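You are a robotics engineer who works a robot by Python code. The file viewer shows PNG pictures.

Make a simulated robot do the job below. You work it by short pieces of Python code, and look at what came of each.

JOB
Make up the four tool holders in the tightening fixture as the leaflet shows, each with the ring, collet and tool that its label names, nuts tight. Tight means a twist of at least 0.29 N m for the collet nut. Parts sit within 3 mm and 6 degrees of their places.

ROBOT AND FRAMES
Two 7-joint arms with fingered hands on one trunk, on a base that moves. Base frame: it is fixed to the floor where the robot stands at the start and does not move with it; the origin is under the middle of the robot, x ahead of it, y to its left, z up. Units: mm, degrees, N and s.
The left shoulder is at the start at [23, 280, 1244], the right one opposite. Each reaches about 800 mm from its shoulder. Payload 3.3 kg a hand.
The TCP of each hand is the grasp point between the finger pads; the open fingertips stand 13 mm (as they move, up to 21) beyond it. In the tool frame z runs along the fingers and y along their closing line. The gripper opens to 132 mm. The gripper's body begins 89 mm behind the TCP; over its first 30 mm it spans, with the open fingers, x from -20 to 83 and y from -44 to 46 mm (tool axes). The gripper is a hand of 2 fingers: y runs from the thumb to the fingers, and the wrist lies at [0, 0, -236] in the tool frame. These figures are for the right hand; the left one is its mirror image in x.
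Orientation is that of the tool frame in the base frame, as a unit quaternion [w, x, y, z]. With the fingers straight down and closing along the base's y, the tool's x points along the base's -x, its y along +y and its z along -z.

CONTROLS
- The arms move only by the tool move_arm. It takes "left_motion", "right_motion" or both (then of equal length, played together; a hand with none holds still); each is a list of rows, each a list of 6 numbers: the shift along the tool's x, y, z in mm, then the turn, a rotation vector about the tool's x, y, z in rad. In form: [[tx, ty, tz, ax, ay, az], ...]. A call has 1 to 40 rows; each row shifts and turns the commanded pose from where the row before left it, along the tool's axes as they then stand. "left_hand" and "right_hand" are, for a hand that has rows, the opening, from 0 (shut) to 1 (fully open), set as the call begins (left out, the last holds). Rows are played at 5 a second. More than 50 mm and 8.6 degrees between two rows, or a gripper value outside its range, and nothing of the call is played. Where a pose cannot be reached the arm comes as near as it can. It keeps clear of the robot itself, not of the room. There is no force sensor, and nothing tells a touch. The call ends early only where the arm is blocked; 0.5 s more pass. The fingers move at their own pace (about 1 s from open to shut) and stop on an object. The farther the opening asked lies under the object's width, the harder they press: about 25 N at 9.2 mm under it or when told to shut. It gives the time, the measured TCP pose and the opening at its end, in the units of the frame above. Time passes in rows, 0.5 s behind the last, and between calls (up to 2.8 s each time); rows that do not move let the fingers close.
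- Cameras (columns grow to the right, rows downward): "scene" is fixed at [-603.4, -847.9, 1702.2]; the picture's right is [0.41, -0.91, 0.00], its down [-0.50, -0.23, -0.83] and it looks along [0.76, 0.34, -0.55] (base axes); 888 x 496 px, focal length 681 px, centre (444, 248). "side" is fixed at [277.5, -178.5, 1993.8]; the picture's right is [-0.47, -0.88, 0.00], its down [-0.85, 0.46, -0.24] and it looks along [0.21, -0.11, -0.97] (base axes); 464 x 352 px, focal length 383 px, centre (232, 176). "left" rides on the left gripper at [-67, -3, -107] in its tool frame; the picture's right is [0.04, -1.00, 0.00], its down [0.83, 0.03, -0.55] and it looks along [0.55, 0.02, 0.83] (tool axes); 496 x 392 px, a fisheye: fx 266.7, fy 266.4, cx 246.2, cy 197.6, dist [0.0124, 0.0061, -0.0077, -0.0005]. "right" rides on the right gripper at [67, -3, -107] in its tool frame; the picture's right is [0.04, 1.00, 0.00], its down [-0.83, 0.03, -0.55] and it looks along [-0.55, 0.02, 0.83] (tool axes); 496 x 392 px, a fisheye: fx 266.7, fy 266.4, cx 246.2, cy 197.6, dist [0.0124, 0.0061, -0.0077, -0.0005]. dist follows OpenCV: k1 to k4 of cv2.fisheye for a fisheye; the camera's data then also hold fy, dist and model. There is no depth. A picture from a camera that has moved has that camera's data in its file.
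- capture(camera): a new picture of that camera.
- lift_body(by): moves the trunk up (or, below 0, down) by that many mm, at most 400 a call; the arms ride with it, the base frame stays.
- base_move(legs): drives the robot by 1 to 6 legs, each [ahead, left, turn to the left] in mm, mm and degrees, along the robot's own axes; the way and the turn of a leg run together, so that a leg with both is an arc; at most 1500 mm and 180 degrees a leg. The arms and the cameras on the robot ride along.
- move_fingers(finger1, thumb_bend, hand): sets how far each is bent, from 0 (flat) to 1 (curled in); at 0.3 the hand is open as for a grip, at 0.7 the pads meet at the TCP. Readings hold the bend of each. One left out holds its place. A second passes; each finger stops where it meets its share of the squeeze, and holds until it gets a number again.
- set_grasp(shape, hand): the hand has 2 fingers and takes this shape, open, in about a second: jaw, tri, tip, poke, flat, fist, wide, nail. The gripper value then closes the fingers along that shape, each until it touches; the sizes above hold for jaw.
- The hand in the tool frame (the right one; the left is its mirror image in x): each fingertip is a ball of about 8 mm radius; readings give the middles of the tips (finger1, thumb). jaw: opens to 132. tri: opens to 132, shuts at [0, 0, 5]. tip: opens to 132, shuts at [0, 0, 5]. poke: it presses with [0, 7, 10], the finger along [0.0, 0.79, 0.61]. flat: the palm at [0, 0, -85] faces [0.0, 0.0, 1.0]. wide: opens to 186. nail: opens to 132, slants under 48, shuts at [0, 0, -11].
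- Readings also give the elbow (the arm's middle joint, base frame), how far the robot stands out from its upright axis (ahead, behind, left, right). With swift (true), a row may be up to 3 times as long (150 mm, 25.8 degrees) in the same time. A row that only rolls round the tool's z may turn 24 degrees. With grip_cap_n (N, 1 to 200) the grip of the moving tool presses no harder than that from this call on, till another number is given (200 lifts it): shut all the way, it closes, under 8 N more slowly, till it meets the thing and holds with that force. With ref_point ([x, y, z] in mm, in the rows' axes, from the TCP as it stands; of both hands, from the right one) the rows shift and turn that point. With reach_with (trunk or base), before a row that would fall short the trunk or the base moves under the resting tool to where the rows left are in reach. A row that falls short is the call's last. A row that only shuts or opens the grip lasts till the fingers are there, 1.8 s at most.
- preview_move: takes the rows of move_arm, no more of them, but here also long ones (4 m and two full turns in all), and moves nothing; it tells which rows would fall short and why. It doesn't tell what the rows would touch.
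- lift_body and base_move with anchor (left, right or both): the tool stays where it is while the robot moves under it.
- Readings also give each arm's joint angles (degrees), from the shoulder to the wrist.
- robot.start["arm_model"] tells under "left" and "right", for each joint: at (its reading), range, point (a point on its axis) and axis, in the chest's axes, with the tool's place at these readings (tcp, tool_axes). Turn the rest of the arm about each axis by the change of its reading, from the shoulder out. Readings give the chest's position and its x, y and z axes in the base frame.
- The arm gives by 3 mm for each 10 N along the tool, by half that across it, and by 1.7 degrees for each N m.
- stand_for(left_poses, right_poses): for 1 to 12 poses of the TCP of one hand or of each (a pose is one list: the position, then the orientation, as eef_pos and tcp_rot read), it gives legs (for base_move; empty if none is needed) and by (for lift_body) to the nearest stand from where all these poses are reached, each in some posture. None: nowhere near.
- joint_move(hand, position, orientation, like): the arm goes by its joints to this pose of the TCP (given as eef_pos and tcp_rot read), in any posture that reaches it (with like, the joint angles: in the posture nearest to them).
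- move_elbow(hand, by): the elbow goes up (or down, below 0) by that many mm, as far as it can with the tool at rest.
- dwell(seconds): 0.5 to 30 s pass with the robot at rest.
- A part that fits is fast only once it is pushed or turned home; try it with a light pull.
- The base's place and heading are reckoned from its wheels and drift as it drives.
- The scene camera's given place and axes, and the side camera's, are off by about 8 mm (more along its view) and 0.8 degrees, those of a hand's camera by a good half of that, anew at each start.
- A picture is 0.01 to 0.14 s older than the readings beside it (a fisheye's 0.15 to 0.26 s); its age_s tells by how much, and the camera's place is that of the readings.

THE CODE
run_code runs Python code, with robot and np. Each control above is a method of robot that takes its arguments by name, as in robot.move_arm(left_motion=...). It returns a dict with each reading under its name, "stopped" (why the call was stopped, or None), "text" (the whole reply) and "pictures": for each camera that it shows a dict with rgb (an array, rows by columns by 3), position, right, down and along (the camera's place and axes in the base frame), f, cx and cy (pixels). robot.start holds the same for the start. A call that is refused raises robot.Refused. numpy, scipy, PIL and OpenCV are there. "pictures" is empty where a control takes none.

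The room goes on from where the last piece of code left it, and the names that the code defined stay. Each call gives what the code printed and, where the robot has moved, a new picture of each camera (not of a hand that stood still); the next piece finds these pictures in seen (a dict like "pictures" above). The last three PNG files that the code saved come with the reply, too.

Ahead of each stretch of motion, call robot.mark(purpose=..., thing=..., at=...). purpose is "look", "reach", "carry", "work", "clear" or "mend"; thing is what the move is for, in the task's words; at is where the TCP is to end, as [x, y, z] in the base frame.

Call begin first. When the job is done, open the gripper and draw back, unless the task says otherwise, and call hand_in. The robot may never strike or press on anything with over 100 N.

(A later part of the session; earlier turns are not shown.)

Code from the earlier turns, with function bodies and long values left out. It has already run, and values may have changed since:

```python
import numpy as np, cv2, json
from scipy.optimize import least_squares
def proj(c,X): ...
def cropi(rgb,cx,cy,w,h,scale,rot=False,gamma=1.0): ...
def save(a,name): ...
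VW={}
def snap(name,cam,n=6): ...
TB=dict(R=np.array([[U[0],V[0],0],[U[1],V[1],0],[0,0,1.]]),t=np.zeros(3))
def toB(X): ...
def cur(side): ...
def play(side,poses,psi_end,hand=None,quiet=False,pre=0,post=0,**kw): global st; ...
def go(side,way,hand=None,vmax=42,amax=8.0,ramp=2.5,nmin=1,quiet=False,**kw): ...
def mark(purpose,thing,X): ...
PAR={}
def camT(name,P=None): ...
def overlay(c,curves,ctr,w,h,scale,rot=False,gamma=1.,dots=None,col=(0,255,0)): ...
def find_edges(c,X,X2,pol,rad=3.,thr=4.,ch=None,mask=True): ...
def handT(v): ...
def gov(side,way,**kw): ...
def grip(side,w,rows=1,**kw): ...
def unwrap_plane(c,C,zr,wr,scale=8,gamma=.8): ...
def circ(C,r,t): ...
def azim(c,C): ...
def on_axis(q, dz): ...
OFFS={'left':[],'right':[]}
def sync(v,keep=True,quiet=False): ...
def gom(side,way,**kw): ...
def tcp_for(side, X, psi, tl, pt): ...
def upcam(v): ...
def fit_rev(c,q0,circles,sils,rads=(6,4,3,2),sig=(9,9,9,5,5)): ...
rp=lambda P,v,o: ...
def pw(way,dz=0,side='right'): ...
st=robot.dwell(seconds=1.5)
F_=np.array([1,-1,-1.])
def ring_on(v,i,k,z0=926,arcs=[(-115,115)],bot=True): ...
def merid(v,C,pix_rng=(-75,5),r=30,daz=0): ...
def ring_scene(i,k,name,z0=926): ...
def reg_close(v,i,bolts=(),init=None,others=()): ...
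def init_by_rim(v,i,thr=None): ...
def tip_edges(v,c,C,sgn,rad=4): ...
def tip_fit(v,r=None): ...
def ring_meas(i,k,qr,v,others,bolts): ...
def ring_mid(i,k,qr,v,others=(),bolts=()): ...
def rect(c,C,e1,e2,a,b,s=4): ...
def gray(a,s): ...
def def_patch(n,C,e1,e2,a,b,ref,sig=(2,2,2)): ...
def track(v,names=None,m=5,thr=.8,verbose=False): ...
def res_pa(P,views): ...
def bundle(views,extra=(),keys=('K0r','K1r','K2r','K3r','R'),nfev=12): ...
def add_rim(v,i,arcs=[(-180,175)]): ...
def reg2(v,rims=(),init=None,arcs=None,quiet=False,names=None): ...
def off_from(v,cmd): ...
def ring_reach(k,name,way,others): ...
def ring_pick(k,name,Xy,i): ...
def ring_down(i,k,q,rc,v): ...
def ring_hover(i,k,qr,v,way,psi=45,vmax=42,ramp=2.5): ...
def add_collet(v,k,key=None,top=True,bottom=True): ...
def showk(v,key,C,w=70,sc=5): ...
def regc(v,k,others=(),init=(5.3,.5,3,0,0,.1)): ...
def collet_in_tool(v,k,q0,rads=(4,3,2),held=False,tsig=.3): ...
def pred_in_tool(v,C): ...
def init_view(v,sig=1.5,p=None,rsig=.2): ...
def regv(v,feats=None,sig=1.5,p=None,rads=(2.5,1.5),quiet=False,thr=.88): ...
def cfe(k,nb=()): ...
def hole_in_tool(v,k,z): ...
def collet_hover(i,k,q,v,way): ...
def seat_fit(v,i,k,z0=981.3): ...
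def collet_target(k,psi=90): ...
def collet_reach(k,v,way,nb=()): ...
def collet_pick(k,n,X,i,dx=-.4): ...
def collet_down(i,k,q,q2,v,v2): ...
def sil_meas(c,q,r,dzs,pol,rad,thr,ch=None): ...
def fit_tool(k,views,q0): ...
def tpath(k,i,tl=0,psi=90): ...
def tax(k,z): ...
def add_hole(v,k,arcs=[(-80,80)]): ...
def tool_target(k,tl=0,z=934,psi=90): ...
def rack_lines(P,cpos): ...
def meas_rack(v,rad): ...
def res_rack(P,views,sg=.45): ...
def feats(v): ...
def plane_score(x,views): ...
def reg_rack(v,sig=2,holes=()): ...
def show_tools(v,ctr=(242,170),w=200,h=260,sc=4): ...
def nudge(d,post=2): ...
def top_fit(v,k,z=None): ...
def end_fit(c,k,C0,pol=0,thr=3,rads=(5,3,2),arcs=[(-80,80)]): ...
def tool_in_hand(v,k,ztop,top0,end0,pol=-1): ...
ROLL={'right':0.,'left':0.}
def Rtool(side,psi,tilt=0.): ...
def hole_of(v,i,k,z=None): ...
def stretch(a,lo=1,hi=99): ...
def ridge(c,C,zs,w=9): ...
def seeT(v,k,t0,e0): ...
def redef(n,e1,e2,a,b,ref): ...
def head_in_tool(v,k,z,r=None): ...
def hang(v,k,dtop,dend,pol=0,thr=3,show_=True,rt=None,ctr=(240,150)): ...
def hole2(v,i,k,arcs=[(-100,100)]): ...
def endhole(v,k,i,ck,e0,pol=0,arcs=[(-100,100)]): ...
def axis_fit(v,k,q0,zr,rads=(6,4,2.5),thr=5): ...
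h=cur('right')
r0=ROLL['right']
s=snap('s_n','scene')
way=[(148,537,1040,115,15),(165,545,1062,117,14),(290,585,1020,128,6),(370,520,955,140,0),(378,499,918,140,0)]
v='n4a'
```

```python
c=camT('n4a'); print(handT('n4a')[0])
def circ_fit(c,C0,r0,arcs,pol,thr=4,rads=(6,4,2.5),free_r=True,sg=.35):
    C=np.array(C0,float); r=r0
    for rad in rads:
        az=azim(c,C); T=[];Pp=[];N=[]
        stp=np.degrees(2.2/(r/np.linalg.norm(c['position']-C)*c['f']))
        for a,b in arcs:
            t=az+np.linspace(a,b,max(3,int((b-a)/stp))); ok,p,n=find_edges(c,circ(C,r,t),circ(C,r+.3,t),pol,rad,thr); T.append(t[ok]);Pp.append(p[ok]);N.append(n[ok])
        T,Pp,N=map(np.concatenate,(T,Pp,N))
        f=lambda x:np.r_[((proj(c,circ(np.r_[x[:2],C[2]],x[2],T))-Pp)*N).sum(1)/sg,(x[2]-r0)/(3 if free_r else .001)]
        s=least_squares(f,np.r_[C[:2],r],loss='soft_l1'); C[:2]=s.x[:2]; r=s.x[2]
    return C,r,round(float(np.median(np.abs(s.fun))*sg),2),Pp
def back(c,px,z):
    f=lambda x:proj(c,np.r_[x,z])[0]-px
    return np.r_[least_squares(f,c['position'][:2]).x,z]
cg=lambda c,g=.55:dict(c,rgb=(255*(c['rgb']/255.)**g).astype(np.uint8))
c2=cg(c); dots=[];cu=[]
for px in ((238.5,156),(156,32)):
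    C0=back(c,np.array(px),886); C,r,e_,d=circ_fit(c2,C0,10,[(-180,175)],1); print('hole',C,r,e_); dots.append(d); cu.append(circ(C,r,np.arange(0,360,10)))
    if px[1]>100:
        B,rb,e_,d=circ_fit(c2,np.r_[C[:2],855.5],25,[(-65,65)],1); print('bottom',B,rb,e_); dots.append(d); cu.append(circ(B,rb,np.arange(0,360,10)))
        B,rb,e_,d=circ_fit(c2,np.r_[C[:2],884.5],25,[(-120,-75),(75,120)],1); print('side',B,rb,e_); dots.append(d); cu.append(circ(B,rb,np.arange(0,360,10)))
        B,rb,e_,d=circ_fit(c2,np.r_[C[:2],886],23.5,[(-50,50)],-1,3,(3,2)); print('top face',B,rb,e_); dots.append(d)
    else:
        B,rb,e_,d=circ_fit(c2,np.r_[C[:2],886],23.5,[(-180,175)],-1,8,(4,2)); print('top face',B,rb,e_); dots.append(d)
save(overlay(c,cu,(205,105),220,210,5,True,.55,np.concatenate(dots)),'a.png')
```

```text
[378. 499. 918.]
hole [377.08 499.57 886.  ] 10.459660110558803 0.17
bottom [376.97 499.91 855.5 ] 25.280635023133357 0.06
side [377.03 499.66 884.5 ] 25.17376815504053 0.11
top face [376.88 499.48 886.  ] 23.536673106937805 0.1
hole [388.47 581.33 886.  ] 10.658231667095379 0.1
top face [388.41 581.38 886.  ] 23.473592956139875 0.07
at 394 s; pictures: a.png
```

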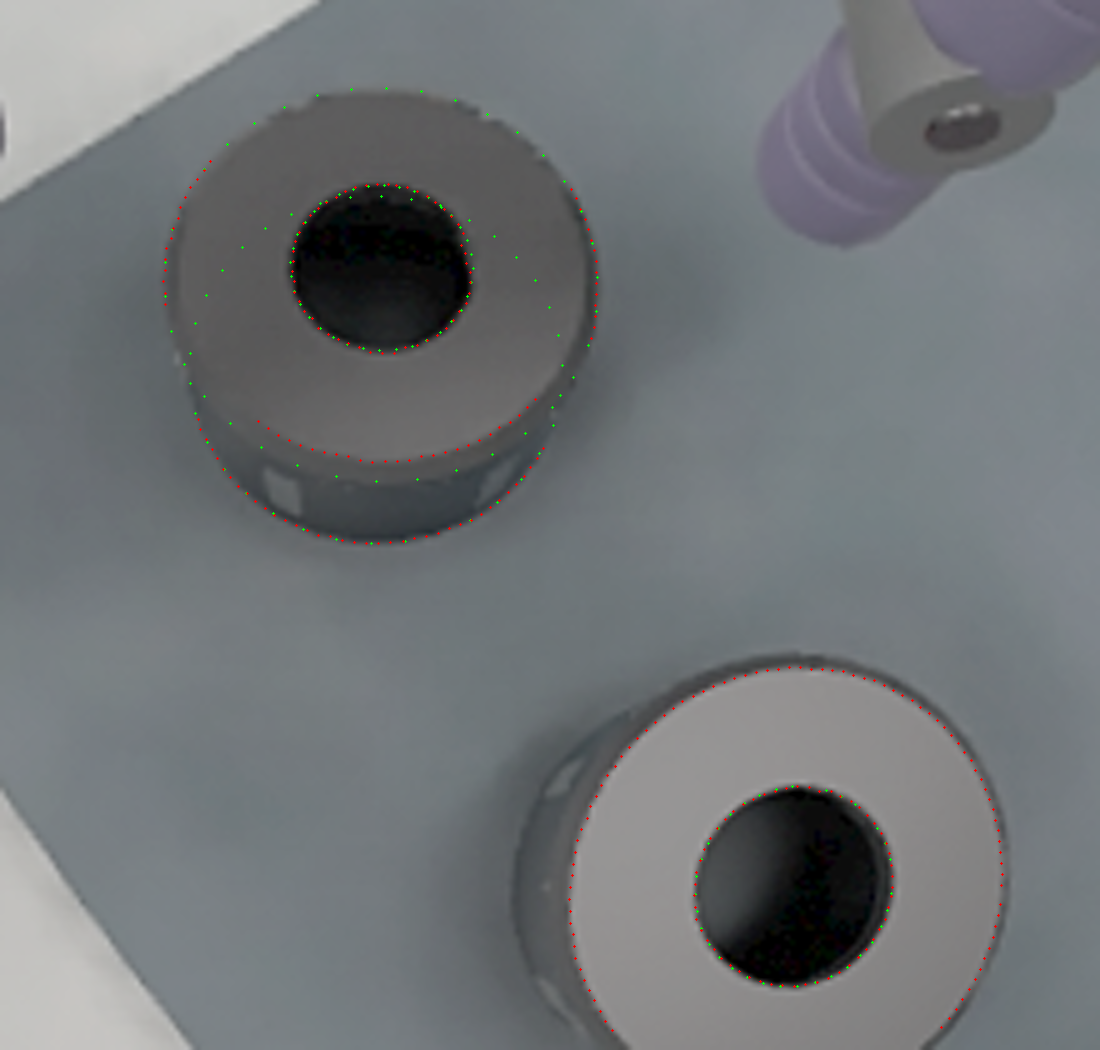

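```python
N4=np.array([377.0,499.6,886.])
tg=tcp_for('right',(N4[0],N4[1],876),140,0,(-.3,0,5)); print(tg)
gov('right',[(*tg,140,0)],vmax=12,hand=66/132,post=2)
def nut_in_hand(v,z0=5.,xy=(0,0),show_=False,gam=.55):
    """nut's top face in the upright hand frame (x as the tool's, y flipped, z up)"""
    c=cg(upcam(v),gam)
    q,e_,cu,dots=fit_rev(c,np.r_[xy,z0,0,0],[(0,10.55,[(-180,175)],1,6,.3),(0,23.5,[(-55,55)],-1,3,.5),(-30,25.15,[(-55,55)],0,3,.5)],[],(5,3,2),sig=(4,4,4,3,3))
    print(v,'nut top in hand',q,e_)
    return q,overlay(upcam(v),cu,(240,165),150,150,6,True,.5,dots)
v='n4b'; snap(v,'right'); init_view(v); q,im=nut_in_hand(v); save(im,'a.png')
```

```text
[377.19 499.83 881.  ]
right cmd [371.93 501.8  876.95 140.     0.  ] read-cmd [ 1.64 -2.74  0.75] rot [ 0.01 -0.34 -0.1 ] w 65.0 J [76, 90, -137, 102, -29, -11, -112] zc 1385.1 stop None
n4b nut top in hand [-0.43 -0.71  6.15 -1.29 -0.36] 0.34
at 395 s; pictures: scene, right, side, a.png
```

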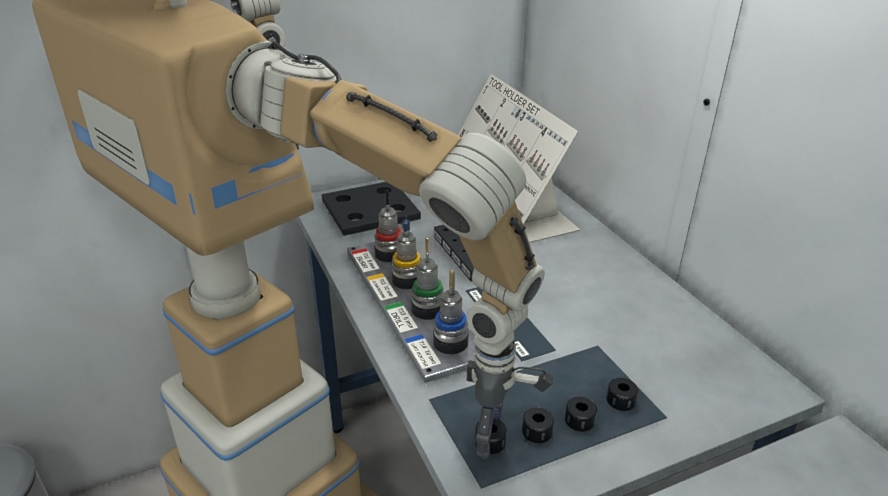

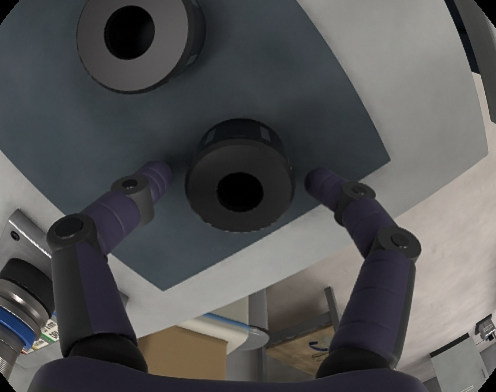

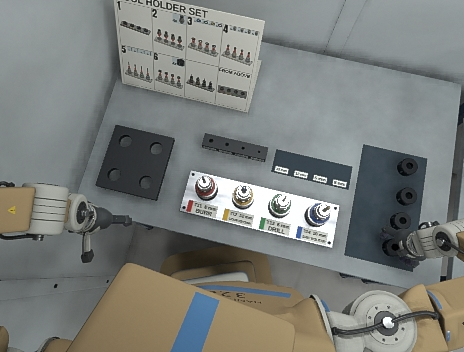

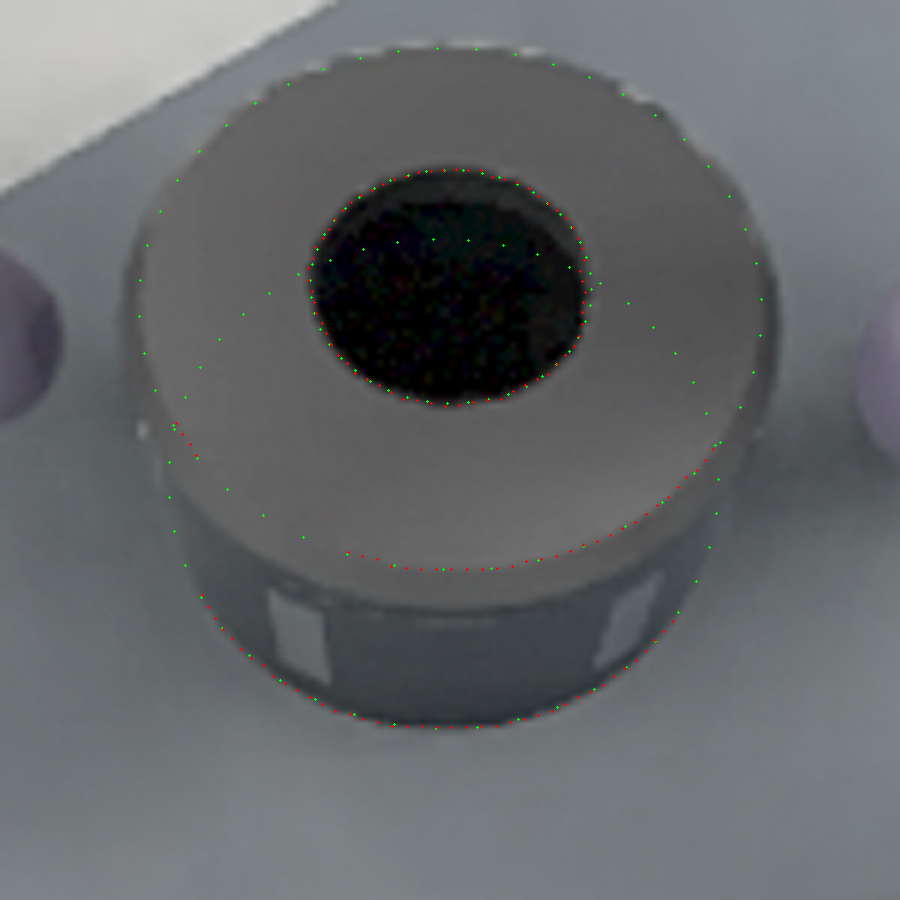

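```python
grip('right',0,rows=2,grip_cap_n=200); print(st['right_fingertips'])
v='n4c'; snap(v,'right'); init_view(v)
mark('carry','collet nut to the T14 holder',(145,536,1075))
h=cur('right'); go('right',[(*(h[:3]+[0,0,20]),140,0)],vmax=8,post=1); print(st['right_fingertips'])
v='n4d'; snap(v,'right'); init_view(v)
save(np.hstack([cropi(VW[v]['rgb'],240,170,150,150,4,True,.5) for v in('n4c','n4d')]),'a.png')
```

```text
right cmd [371.93 501.8  876.95 140.     0.  ] read-cmd [ 1.78 -2.75  0.35] rot [ 0.01 -0.34 -0.1 ] w 43.2 J [76, 90, -137, 102, -29, -11, -111] zc 1385.1 stop None
[[0.2, 30.2, 4.7], [0.2, -28.3, 4.2]]
right cmd [371.93 501.8  896.95 140.     0.  ] read-cmd [ 1.38 -0.96 -0.85] rot [ 0.01 -0.34 -0.1 ] w 42.9 J [76, 94, -132, 105, -35, -12, -113] zc 1385.7 stop None
[[0.2, 30.2, 4.7], [0.2, -28.3, 4.2]]
at 398 s; pictures: scene, right, side, a.png
```

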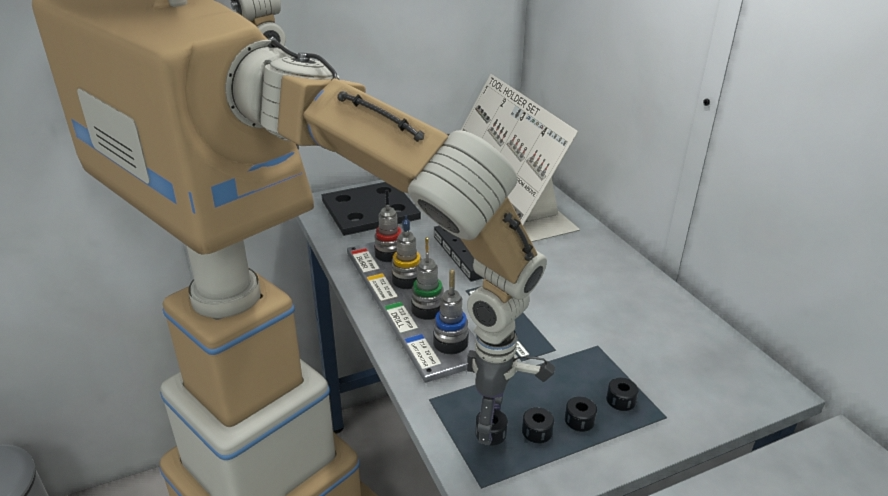

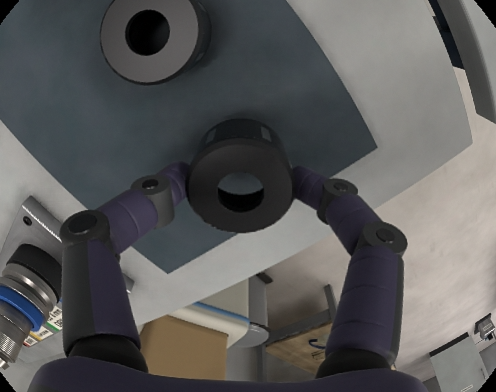

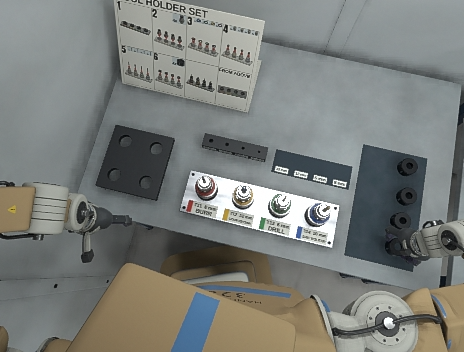

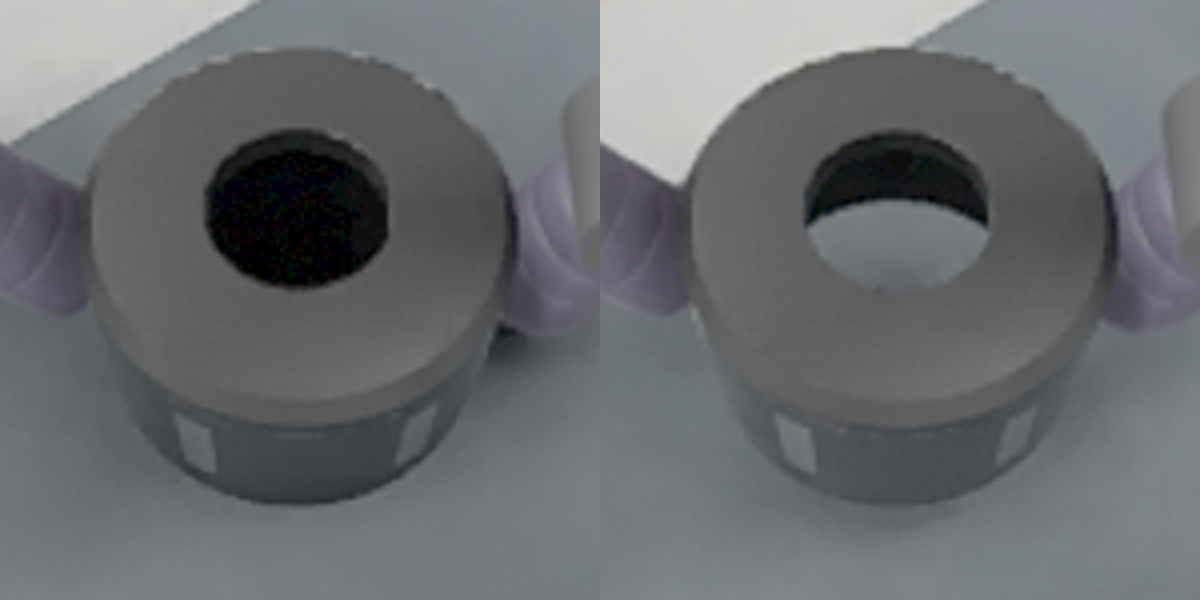

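```python
NG=dict(rh=10.55,rt=23.5,ch=1.6,H=30.,ri=20.5)
def nut_circles(G,inner=False,far=True):
    L=[(0,G['rh'],[(-180,175)],0,5,.3),(0,G['rt'],[(-55,55)],-1,2.5,.5),(-G['ch'],25.,[(-50,50)],-1,3,.5),(-G['H'],25.,[(-50,50)],0,3,.4)]
    if far: L.append((0,G['rt'],[(135,225)],0,6,.4))
    if inner: L.append((-G['H'],G['ri'],[(152,208)],-1,10,.4))
    return L
def meas_c(c,q,circles,rad):
    M=[]
    for j,(dz,r,arcs,pol,thr,sg_) in enumerate(circles):
        C=on_axis(q,dz); az=azim(c,C); stp=np.degrees(2.2/(r/np.linalg.norm(c['position']-C[:3])*c['f']))
        for a,b_ in arcs:
            t_=az+np.linspace(a,b_,max(3,int((b_-a)/stp))); ok,p,n=find_edges(c,circ(C,r,t_),circ(C,r+.3,t_),pol,rad,thr,mask=False)
            if ok.any(): M.append((j,t_[ok],p[ok],n[ok]/sg_))
    return M
vs=['n4a','n4b','n4c','n4d']; cs={v:cg(upcam(v)) for v in vs}
Q={'n4a':np.array([0,-1.,-32,0,0]),'n4b':np.array([0,-.7,5.5,0,0]),'n4c':np.array([0,-1,5.5,0,0]),'n4d':np.array([0,-1,5.3,0,0])}
keys=list(NG)
for rad in (6,3,2):
    M={v:meas_c(cs[v],Q[v],nut_circles(NG,v=='n4d'),rad) for v in vs}
    def f(x):
        G=dict(zip(keys,x[:5])); out=[]
        for k,v in enumerate(vs):
            q=x[5+5*k:10+5*k]; L=nut_circles(G,v=='n4d')
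            out+=[((proj(cs[v],circ(on_axis(q,L[j][0]),L[j][1],t))-p)*n).sum(1) for j,t,p,n in M[v]]
            out.append(q[3:]/(2 if v=='n4d' else .1))
        return np.concatenate(out)
    s=least_squares(f,np.r_[[NG[k] for k in keys],np.concatenate([Q[v] for v in vs])],loss='soft_l1')
    NG=dict(zip(keys,s.x[:5])); Q={v:s.x[5+5*k:10+5*k] for k,v in enumerate(vs)}
print({k:round(x,2) for k,x in NG.items()},Q,np.median(np.abs(s.fun)))
ims=[overlay(upcam(v),[circ(on_axis(Q[v],a[0]),a[1],np.arange(0,360,10)) for a in nut_circles(NG,v=='n4d')],(240,170),130,130,5,True,.5,np.concatenate([m[2] for m in M[v]])) for v in('n4c','n4d')]
save(np.hstack(ims),'a.png')
```

```text
{'rh': np.float64(10.34), 'rt': np.float64(23.08), 'ch': np.float64(2.06), 'H': np.float64(30.94), 'ri': np.float64(20.68)} {'n4a': array([  0.87,   1.03, -29.55,   0.17,  -0.09]), 'n4b': array([ 0.39, -0.71,  7.46, -0.01, -0.16]), 'n4c': array([ 0.62, -1.03,  8.1 ,  0.04, -0.49]), 'n4d': array([ 0.78, -1.05,  8.13,  0.44, -0.68])} 0.40266744954841815
at 398 s; pictures: a.png
```

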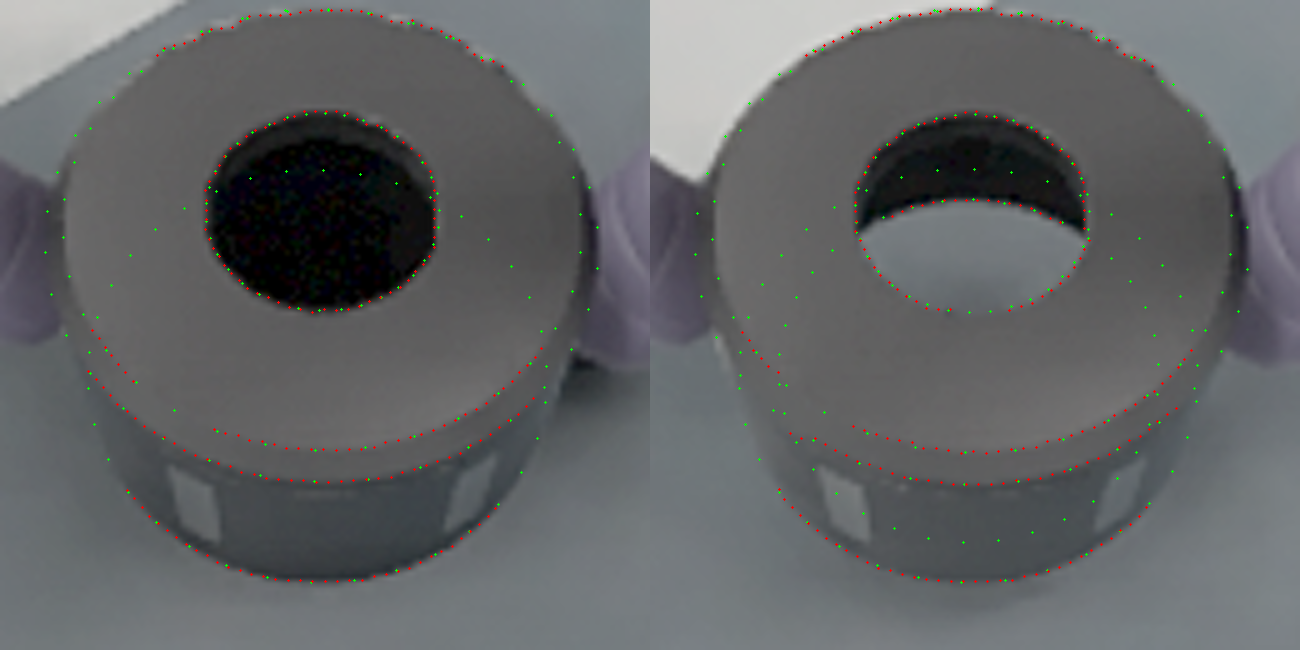

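```python
qn=Q['n4d'].copy()
def nut_tcp(C,psi,q):   # TCP that puts the middle of the nut's lower rim at C
    b=on_axis(q,-NG['H'])[:3]*F_
    return np.array(C,float)-Rtool('right',psi,0)@b
AX=lambda i:PAR['hq%d'%i][:2]
tg=nut_tcp(np.r_[AX(3),1042],200,qn); print(tg)
way=[(372,505,940,142,0),(310,570,1030,160,0),(215,572,1072,185,0),(160,545,1072,197,0),(*tg,200,0)]
print(pw(way+[(tg[0],tg[1],980,200,0)]))
```

```text
[ 144.32  535.58 1064.81]
every row is in reach
at 398 s; pictures: scene, side
```

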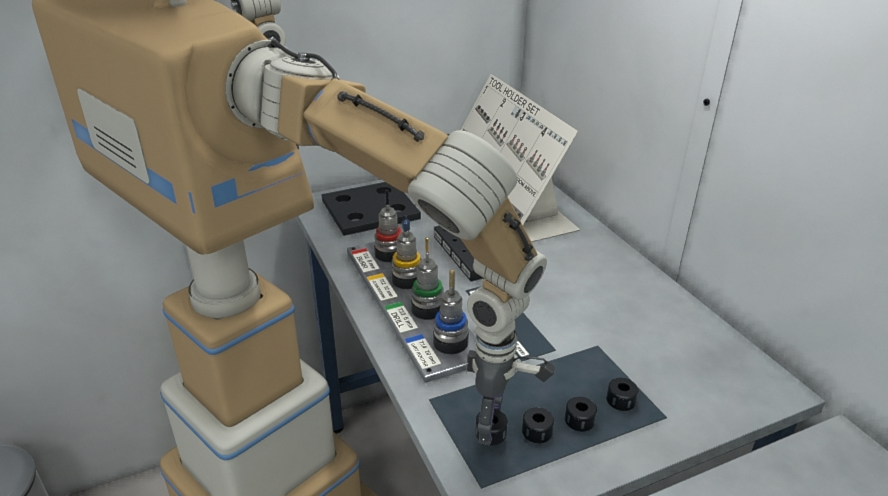

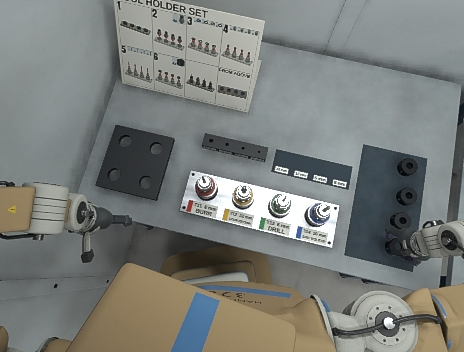

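```python
OFFS['right'].append((np.array([377.,500,881]),np.array([5.3,-2,2.2])))
gom('right',way,vmax=30,ramp=3.5,post=3)
def nut_fit(v,q0,inner=True,rads=(5,3,2),sig=(2,2,2,2,2)):
    c=cg(upcam(v)); q=np.array(q0,float); L=nut_circles(NG,inner)
    for rad in rads:
        M=meas_c(c,q,L,rad)
        s=least_squares(lambda x:np.concatenate([((proj(c,circ(on_axis(x,L[j][0]),L[j][1],t))-p)*n).sum(1) for j,t,p,n in M]+[(x-q0)/np.array(sig)]),q,loss='cauchy'); q=s.x
    print(v,'nut in hand',q,round(float(np.median(np.abs(s.fun))),2))
    return q,overlay(upcam(v),[circ(on_axis(q,a[0]),a[1],np.arange(0,360,10)) for a in L],(240,160),140,170,5,True,.55,np.concatenate([m[2] for m in M]))
def nut_world(v,q):
    p,R=handT(v); t=p+R@(q[:3]*F_); b=p+R@(on_axis(q,-NG['H'])[:3]*F_); return t,b,np.degrees((t-b)[:2]/NG['H'])
v='n4e'; snap(v,'right'); regv(v); sync(v); print(st['right_fingertips'])
qn,im=nut_fit(v,qn); print(nut_world(v,qn)); save(im,'a.png')
```

```text
right cmd [ 137.36  537.64 1061.35  200.      0.  ] read-cmd [ 1.34 -1.79 -1.55] rot [ 0.2   0.12 -0.22] w 42.7 J [106, 62, -117, 138, -76, -5, -103] zc 1387.6 stop None
n4e ['L2b', 'M3', 'M3b', 'L2c', 'L2d'] res 0.36  hand [ 143.4   535.75 1063.75] moved from guess [-0.67  0.17 -1.01  0.03  0.06 -0.14]
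sync n4e hand [ 143.4   535.75 1063.75] OFF [ 6.04 -1.89  2.4 ] rot [ 0.08  0.16 -0.09]
[[0.2, 30.2, 4.7], [0.2, -28.3, 4.2]]
n4e nut in hand [ 0.95 -0.82  8.14  0.62 -0.76] 0.58
(array([ 143.86,  536.92, 1071.89]), array([ 143.51,  536.5 , 1040.95]), array([0.66, 0.76]))
at 402 s; pictures: scene, right, side, a.png
```

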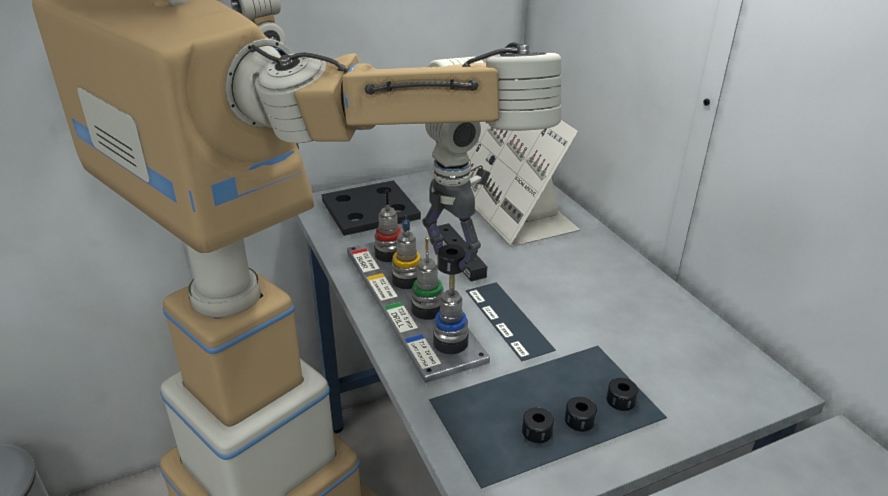

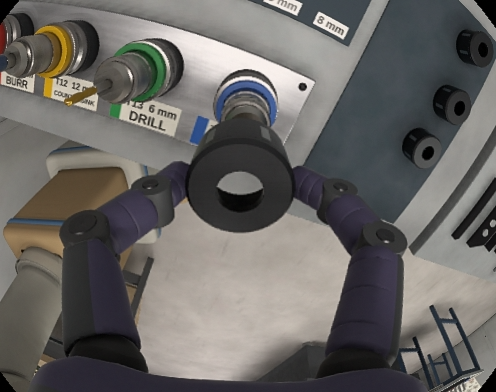

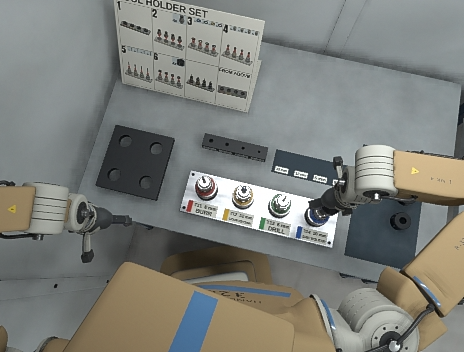

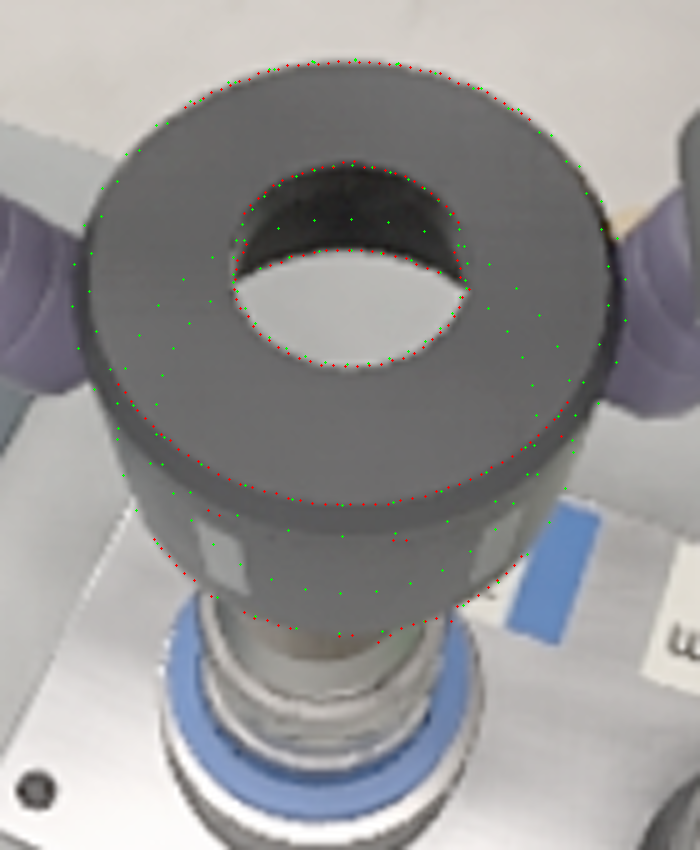

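```python
tg=nut_tcp(np.r_[AX(3),976],250,qn); print(tg)
t1=nut_tcp(np.r_[AX(3),1025],212,qn)
way=[(*t1,212,0),(*tg,250,0)]; print(pw(way))
gov('right',way,vmax=11,post=3)
v='n4f'; snap(v,'right'); regv(v); sync(v); print(st['right_fingertips'])
qn,im=nut_fit(v,qn,False); print(nut_world(v,qn)); save(im,'a.png')
```

```text
[145.21 535.73 998.8 ]
every row is in reach
right cmd [139.17 537.62 996.4  250.     0.  ] read-cmd [ 2.26 -0.92 -0.5 ] rot [-0.06 -0.1  -0.19] w 42.7 J [96, 59, -123, 130, -66, -16, -160] zc 1385.8 stop None
n4f ['L2b', 'L3a', 'M2', 'M3', 'M1b', 'M3b', 'M2a', 'M2b', 'L2c', 'L2d'] res 0.53  hand [144.03 535.33 998.86] moved from guess [-1.34 -0.17 -0.08 -0.1  -0.1  -0.05]
sync n4f hand [144.03 535.33 998.86] OFF [ 4.85 -2.29  2.46] rot [-0.05  0.    0.  ]
[[0.2, 30.2, 4.7], [0.2, -28.3, 4.2]]
n4f nut in hand [ 1.09 -0.84  8.51  0.6  -1.23] 0.63
(array([ 143.29,  536.49, 1007.37]), array([143.36, 535.73, 976.43]), array([-0.14,  1.41]))
at 404 s; pictures: scene, right, side, a.png
```

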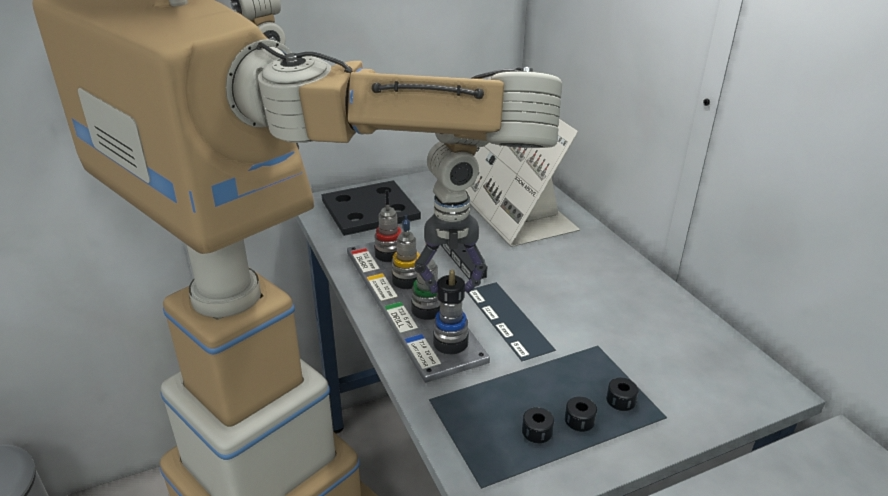

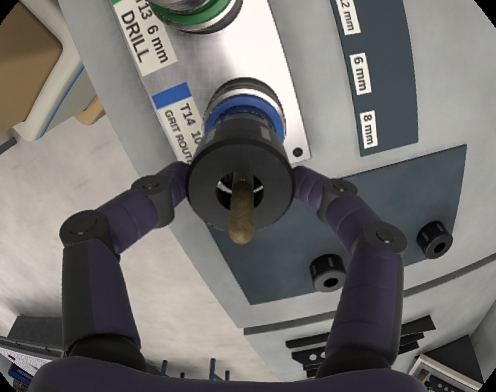

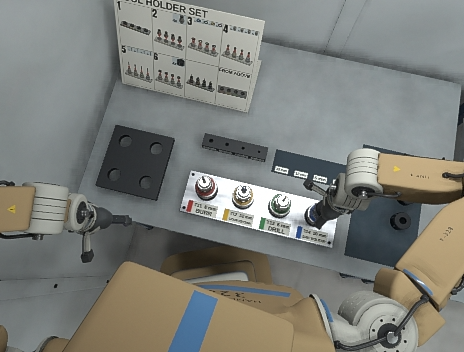

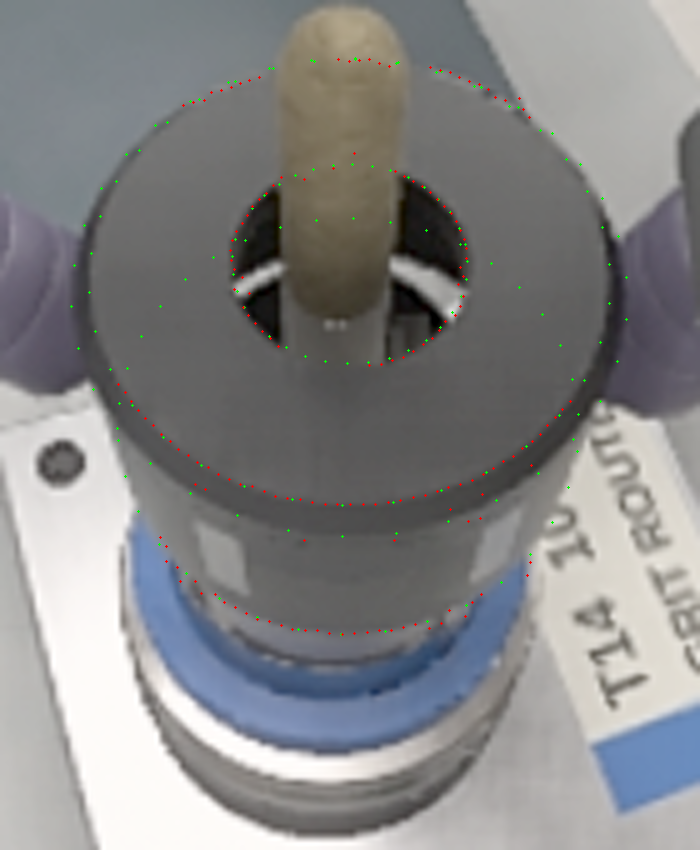

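```python
mark('work','collet nut onto the T14 holder',(145,536,980))
h=cur('right')
go('right',[(*(h[:3]+[1.2,.6,-2.5]),250,0),(*(h[:3]+[1.2,.6,-10.5]),250,0)],vmax=2.5,post=2)
def seeN(v,inner=False,q0=None):
    global qn
    snap(v,'right'); regv(v); sync(v,keep=False); qn,im=nut_fit(v,qn if q0 is None else q0,inner); t,b,l=nut_world(v,qn); print('top',t,'bottom',b,'lean',l,'tips',st['right_fingertips']); return im
save(seeN('n4g'),'a.png')
```

```text
right cmd [140.37 538.22 985.9  250.     0.  ] read-cmd [ 1.81 -2.2  -0.5 ] rot [-0.06 -0.1  -0.31] w 42.7 J [93, 59, -123, 129, -64, -17, -162] zc 1385.8 stop None
n4g ['L2b', 'L3a', 'M2', 'M3', 'M1b', 'M3b', 'M2a', 'M2b', 'L2c', 'L2d'] res 0.4  hand [145.87 536.01 987.95] moved from guess [ 0.39  0.33 -0.61 -0.05 -0.17 -0.15]
sync n4g hand [145.87 536.01 987.95] OFF [ 5.5  -2.21  2.04] rot [ 0.   -0.07 -0.1 ]
n4g nut in hand [ 1.68 -0.85  9.49 -0.88 -0.44] 1.01
top [144.57 537.39 997.43] bottom [144.08 537.33 966.49] lean [0.91 0.11] tips [[0.2, 30.2, 4.7], [0.2, -28.3, 4.2]]
at 406 s; pictures: scene, right, side, a.png
```

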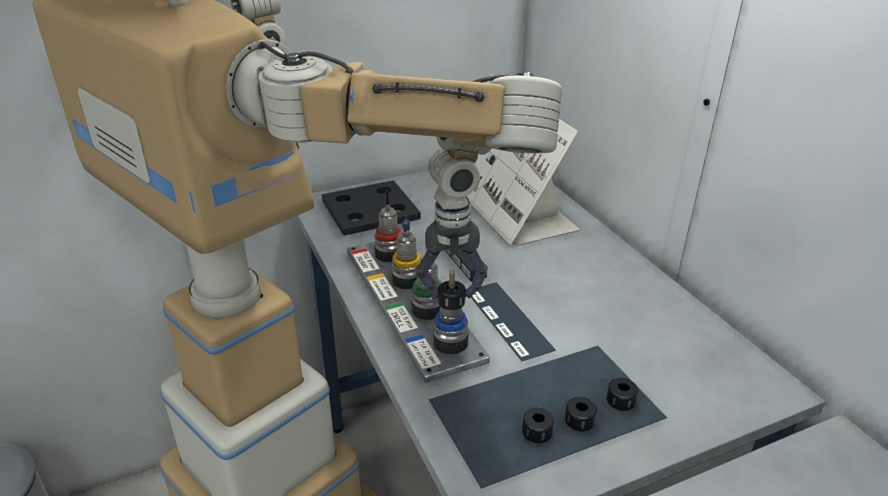

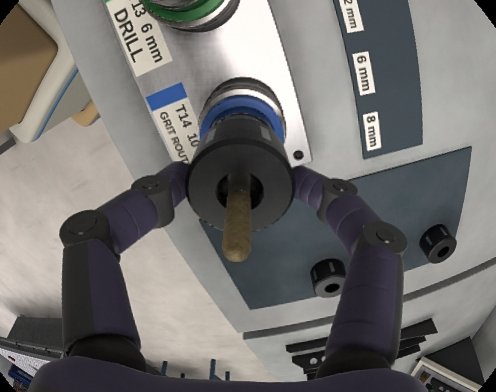

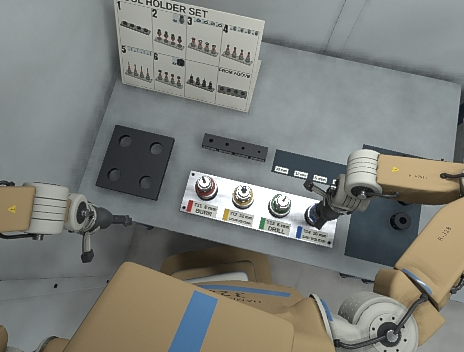

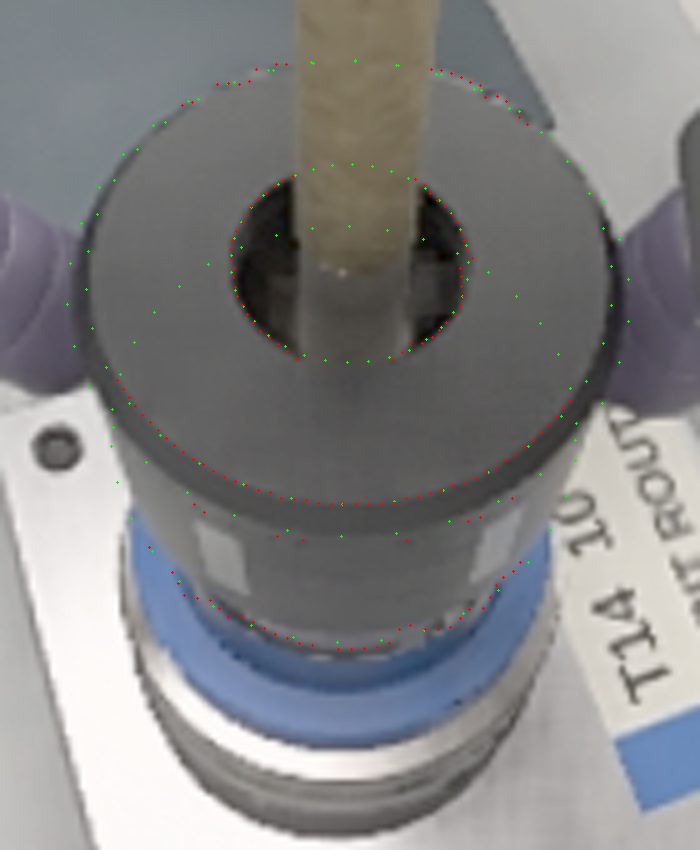

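```python
def nut_top(v,q0,rads=(4,2.5,2),sig=(1,1,1.5,.7,.7)):
    c=cg(upcam(v)); q=np.array(q0,float)
    L=[(0,NG['rh'],[(-135,-50),(50,135)],1,5,.3),(0,NG['rt'],[(-100,100)],-1,2.5,.4),(0,NG['rt'],[(130,160),(200,230)],0,6,.8)]
    for rad in rads:
        M=meas_c(c,q,L,rad)
        s=least_squares(lambda x:np.concatenate([((proj(c,circ(on_axis(x,L[j][0]),L[j][1],t))-p)*n).sum(1) for j,t,p,n in M]+[(x-q0)/np.array(sig)]),q,loss='cauchy'); q=s.x
    return q,round(float(np.median(np.abs(s.fun))),2),overlay(upcam(v),[circ(on_axis(q,a[0]),a[1],np.arange(0,360,10)) for a in L],(240,160),140,170,5,True,.55,np.concatenate([m[2] for m in M]))
qn=np.array([.85,-.9,8.1,.5,-.7])
for v in('n4d','n4e','n4f','n4g'): print(v,nut_top(v,qn)[:2])
def seeN(v,q0=None):
    snap(v,'right'); regv(v); sync(v,keep=False); q,e_,im=nut_top(v,qn if q0 is None else q0); t,b,l=nut_world(v,q); print('in hand',q,e_,'top',t,'lean',l,'tips',st['right_fingertips']); return im
h=cur('right')
go('right',[(*(h[:3]+[-.3,-.2,-5]),250,0)],vmax=2,post=2)
save(seeN('n4h'),'a.png')
```

```text
n4d (array([ 0.67, -1.01,  8.14,  0.64, -0.54]), 0.37)
n4e (array([ 0.82, -0.87,  8.14,  1.05, -0.8 ]), 0.31)
n4f (array([ 0.84, -0.86,  8.22,  1.36, -0.89]), 0.4)
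n4g (array([ 0.84, -0.84,  8.23,  1.43, -0.65]), 0.39)
right cmd [140.07 538.02 980.9  250.     0.  ] read-cmd [ 1.42 -1.54 -0.1 ] rot [ 0.13 -0.22 -0.19] w 43.2 J [92, 58, -123, 128, -64, -18, -162] zc 1385.9 stop None
n4h ['L2b', 'L3a', 'M2', 'M3', 'M1b', 'M3b', 'M2a', 'M2b', 'L2c', 'L2d'] res 0.42  hand [145.35 536.01 983.77] moved from guess [-0.48  0.31  0.66 -0.   -0.16 -0.09]
sync n4h hand [145.35 536.01 983.77] OFF [ 5.28 -2.01  2.87] rot [ 0.05 -0.06 -0.04]
in hand [ 0.69 -0.62  8.54 -0.09 -0.06] 0.37 top [144.9  536.82 992.32] lean [ 0.04 -0.02] tips [[0.2, 30.2, 4.7], [0.2, -28.3, 4.2]]
at 408 s; pictures: scene, right, side, a.png
```

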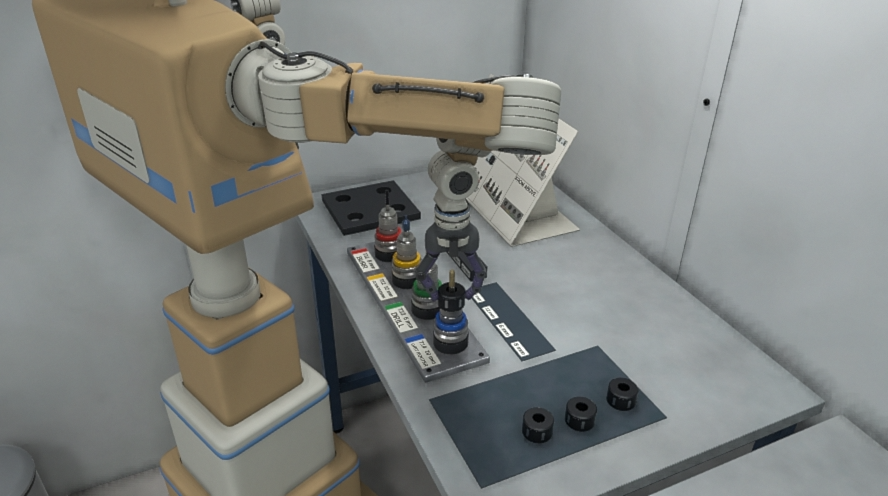

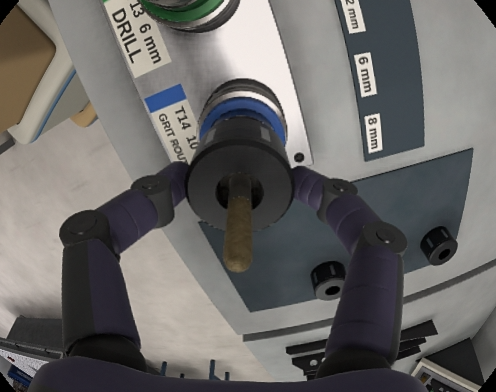

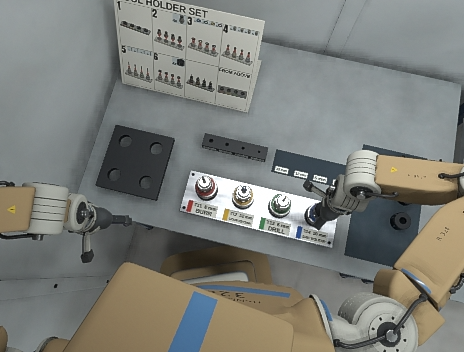

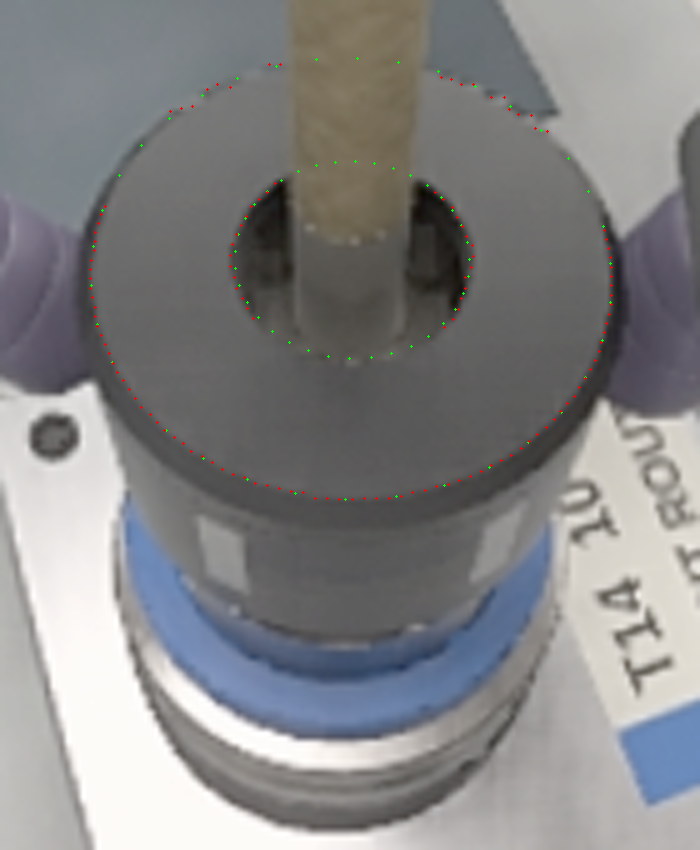

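```python
def roll_poses(dpsi,dz,q=(0,0),shift=(0,0),step=23.):
    """turn about the upright axis through the tool point q (upright hand frame), feeding by dz"""
    h=cur('right'); qt=np.array([q[0],-q[1],0.]); C=h[:3]+Rtool('right',h[3],0)@qt
    n=int(np.ceil(abs(dpsi)/step+1)); w=np.ones(n); w[0]=w[-1]=.5; s=np.cumsum(w)/w.sum()
    P_=[]
    for x in s:
        R=Rtool('right',h[3]+x*dpsi,0); P_.append((toB(C+np.r_[np.array(shift)*x,dz*x]-R@qt),TB['R']@R))
    return P_,h[3]+dpsi
print(cur('right'))
P_,pe=roll_poses(-315,-2.0,(.7,-.6))
try:
    play('right',P_,pe,post=2)
    save(seeN('n4i'),'a.png')
except robot.Refused as ex: print('refused',ex)
```

```text
[140.07 538.02 980.9  250.     0.  ]
right cmd [140.51 538.57 978.9  -65.     0.  ] read-cmd [ 1.44 -1.55  1.  ] rot [ 0.22 -0.05 -0.11] w 43.1 J [83, 61, -111, 127, -70, -19, 151] zc 1385.9 stop None
n4i ['L3a', 'L3b', 'M0', 'M1', 'M2', 'M1a', 'M1b', 'M0a', 'M0b', 'MC1', 'M2a', 'M2b'] res 0.36  hand [145.85 536.85 982.04] moved from guess [-0.13  0.22  0.15 -0.07 -0.15  0.18]
sync n4i hand [145.85 536.85 982.04] OFF [ 5.34 -1.72  3.14] rot [-0.02 -0.05  0.23]
in hand [ 0.65 -0.55  8.52  0.11 -0.44] 0.45 top [145.03 537.07 990.57] lean [-0.33  0.37] tips [[0.2, 30.2, 4.7], [0.2, -28.3, 4.2]]
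at 411 s; pictures: scene, right, side, a.png
```

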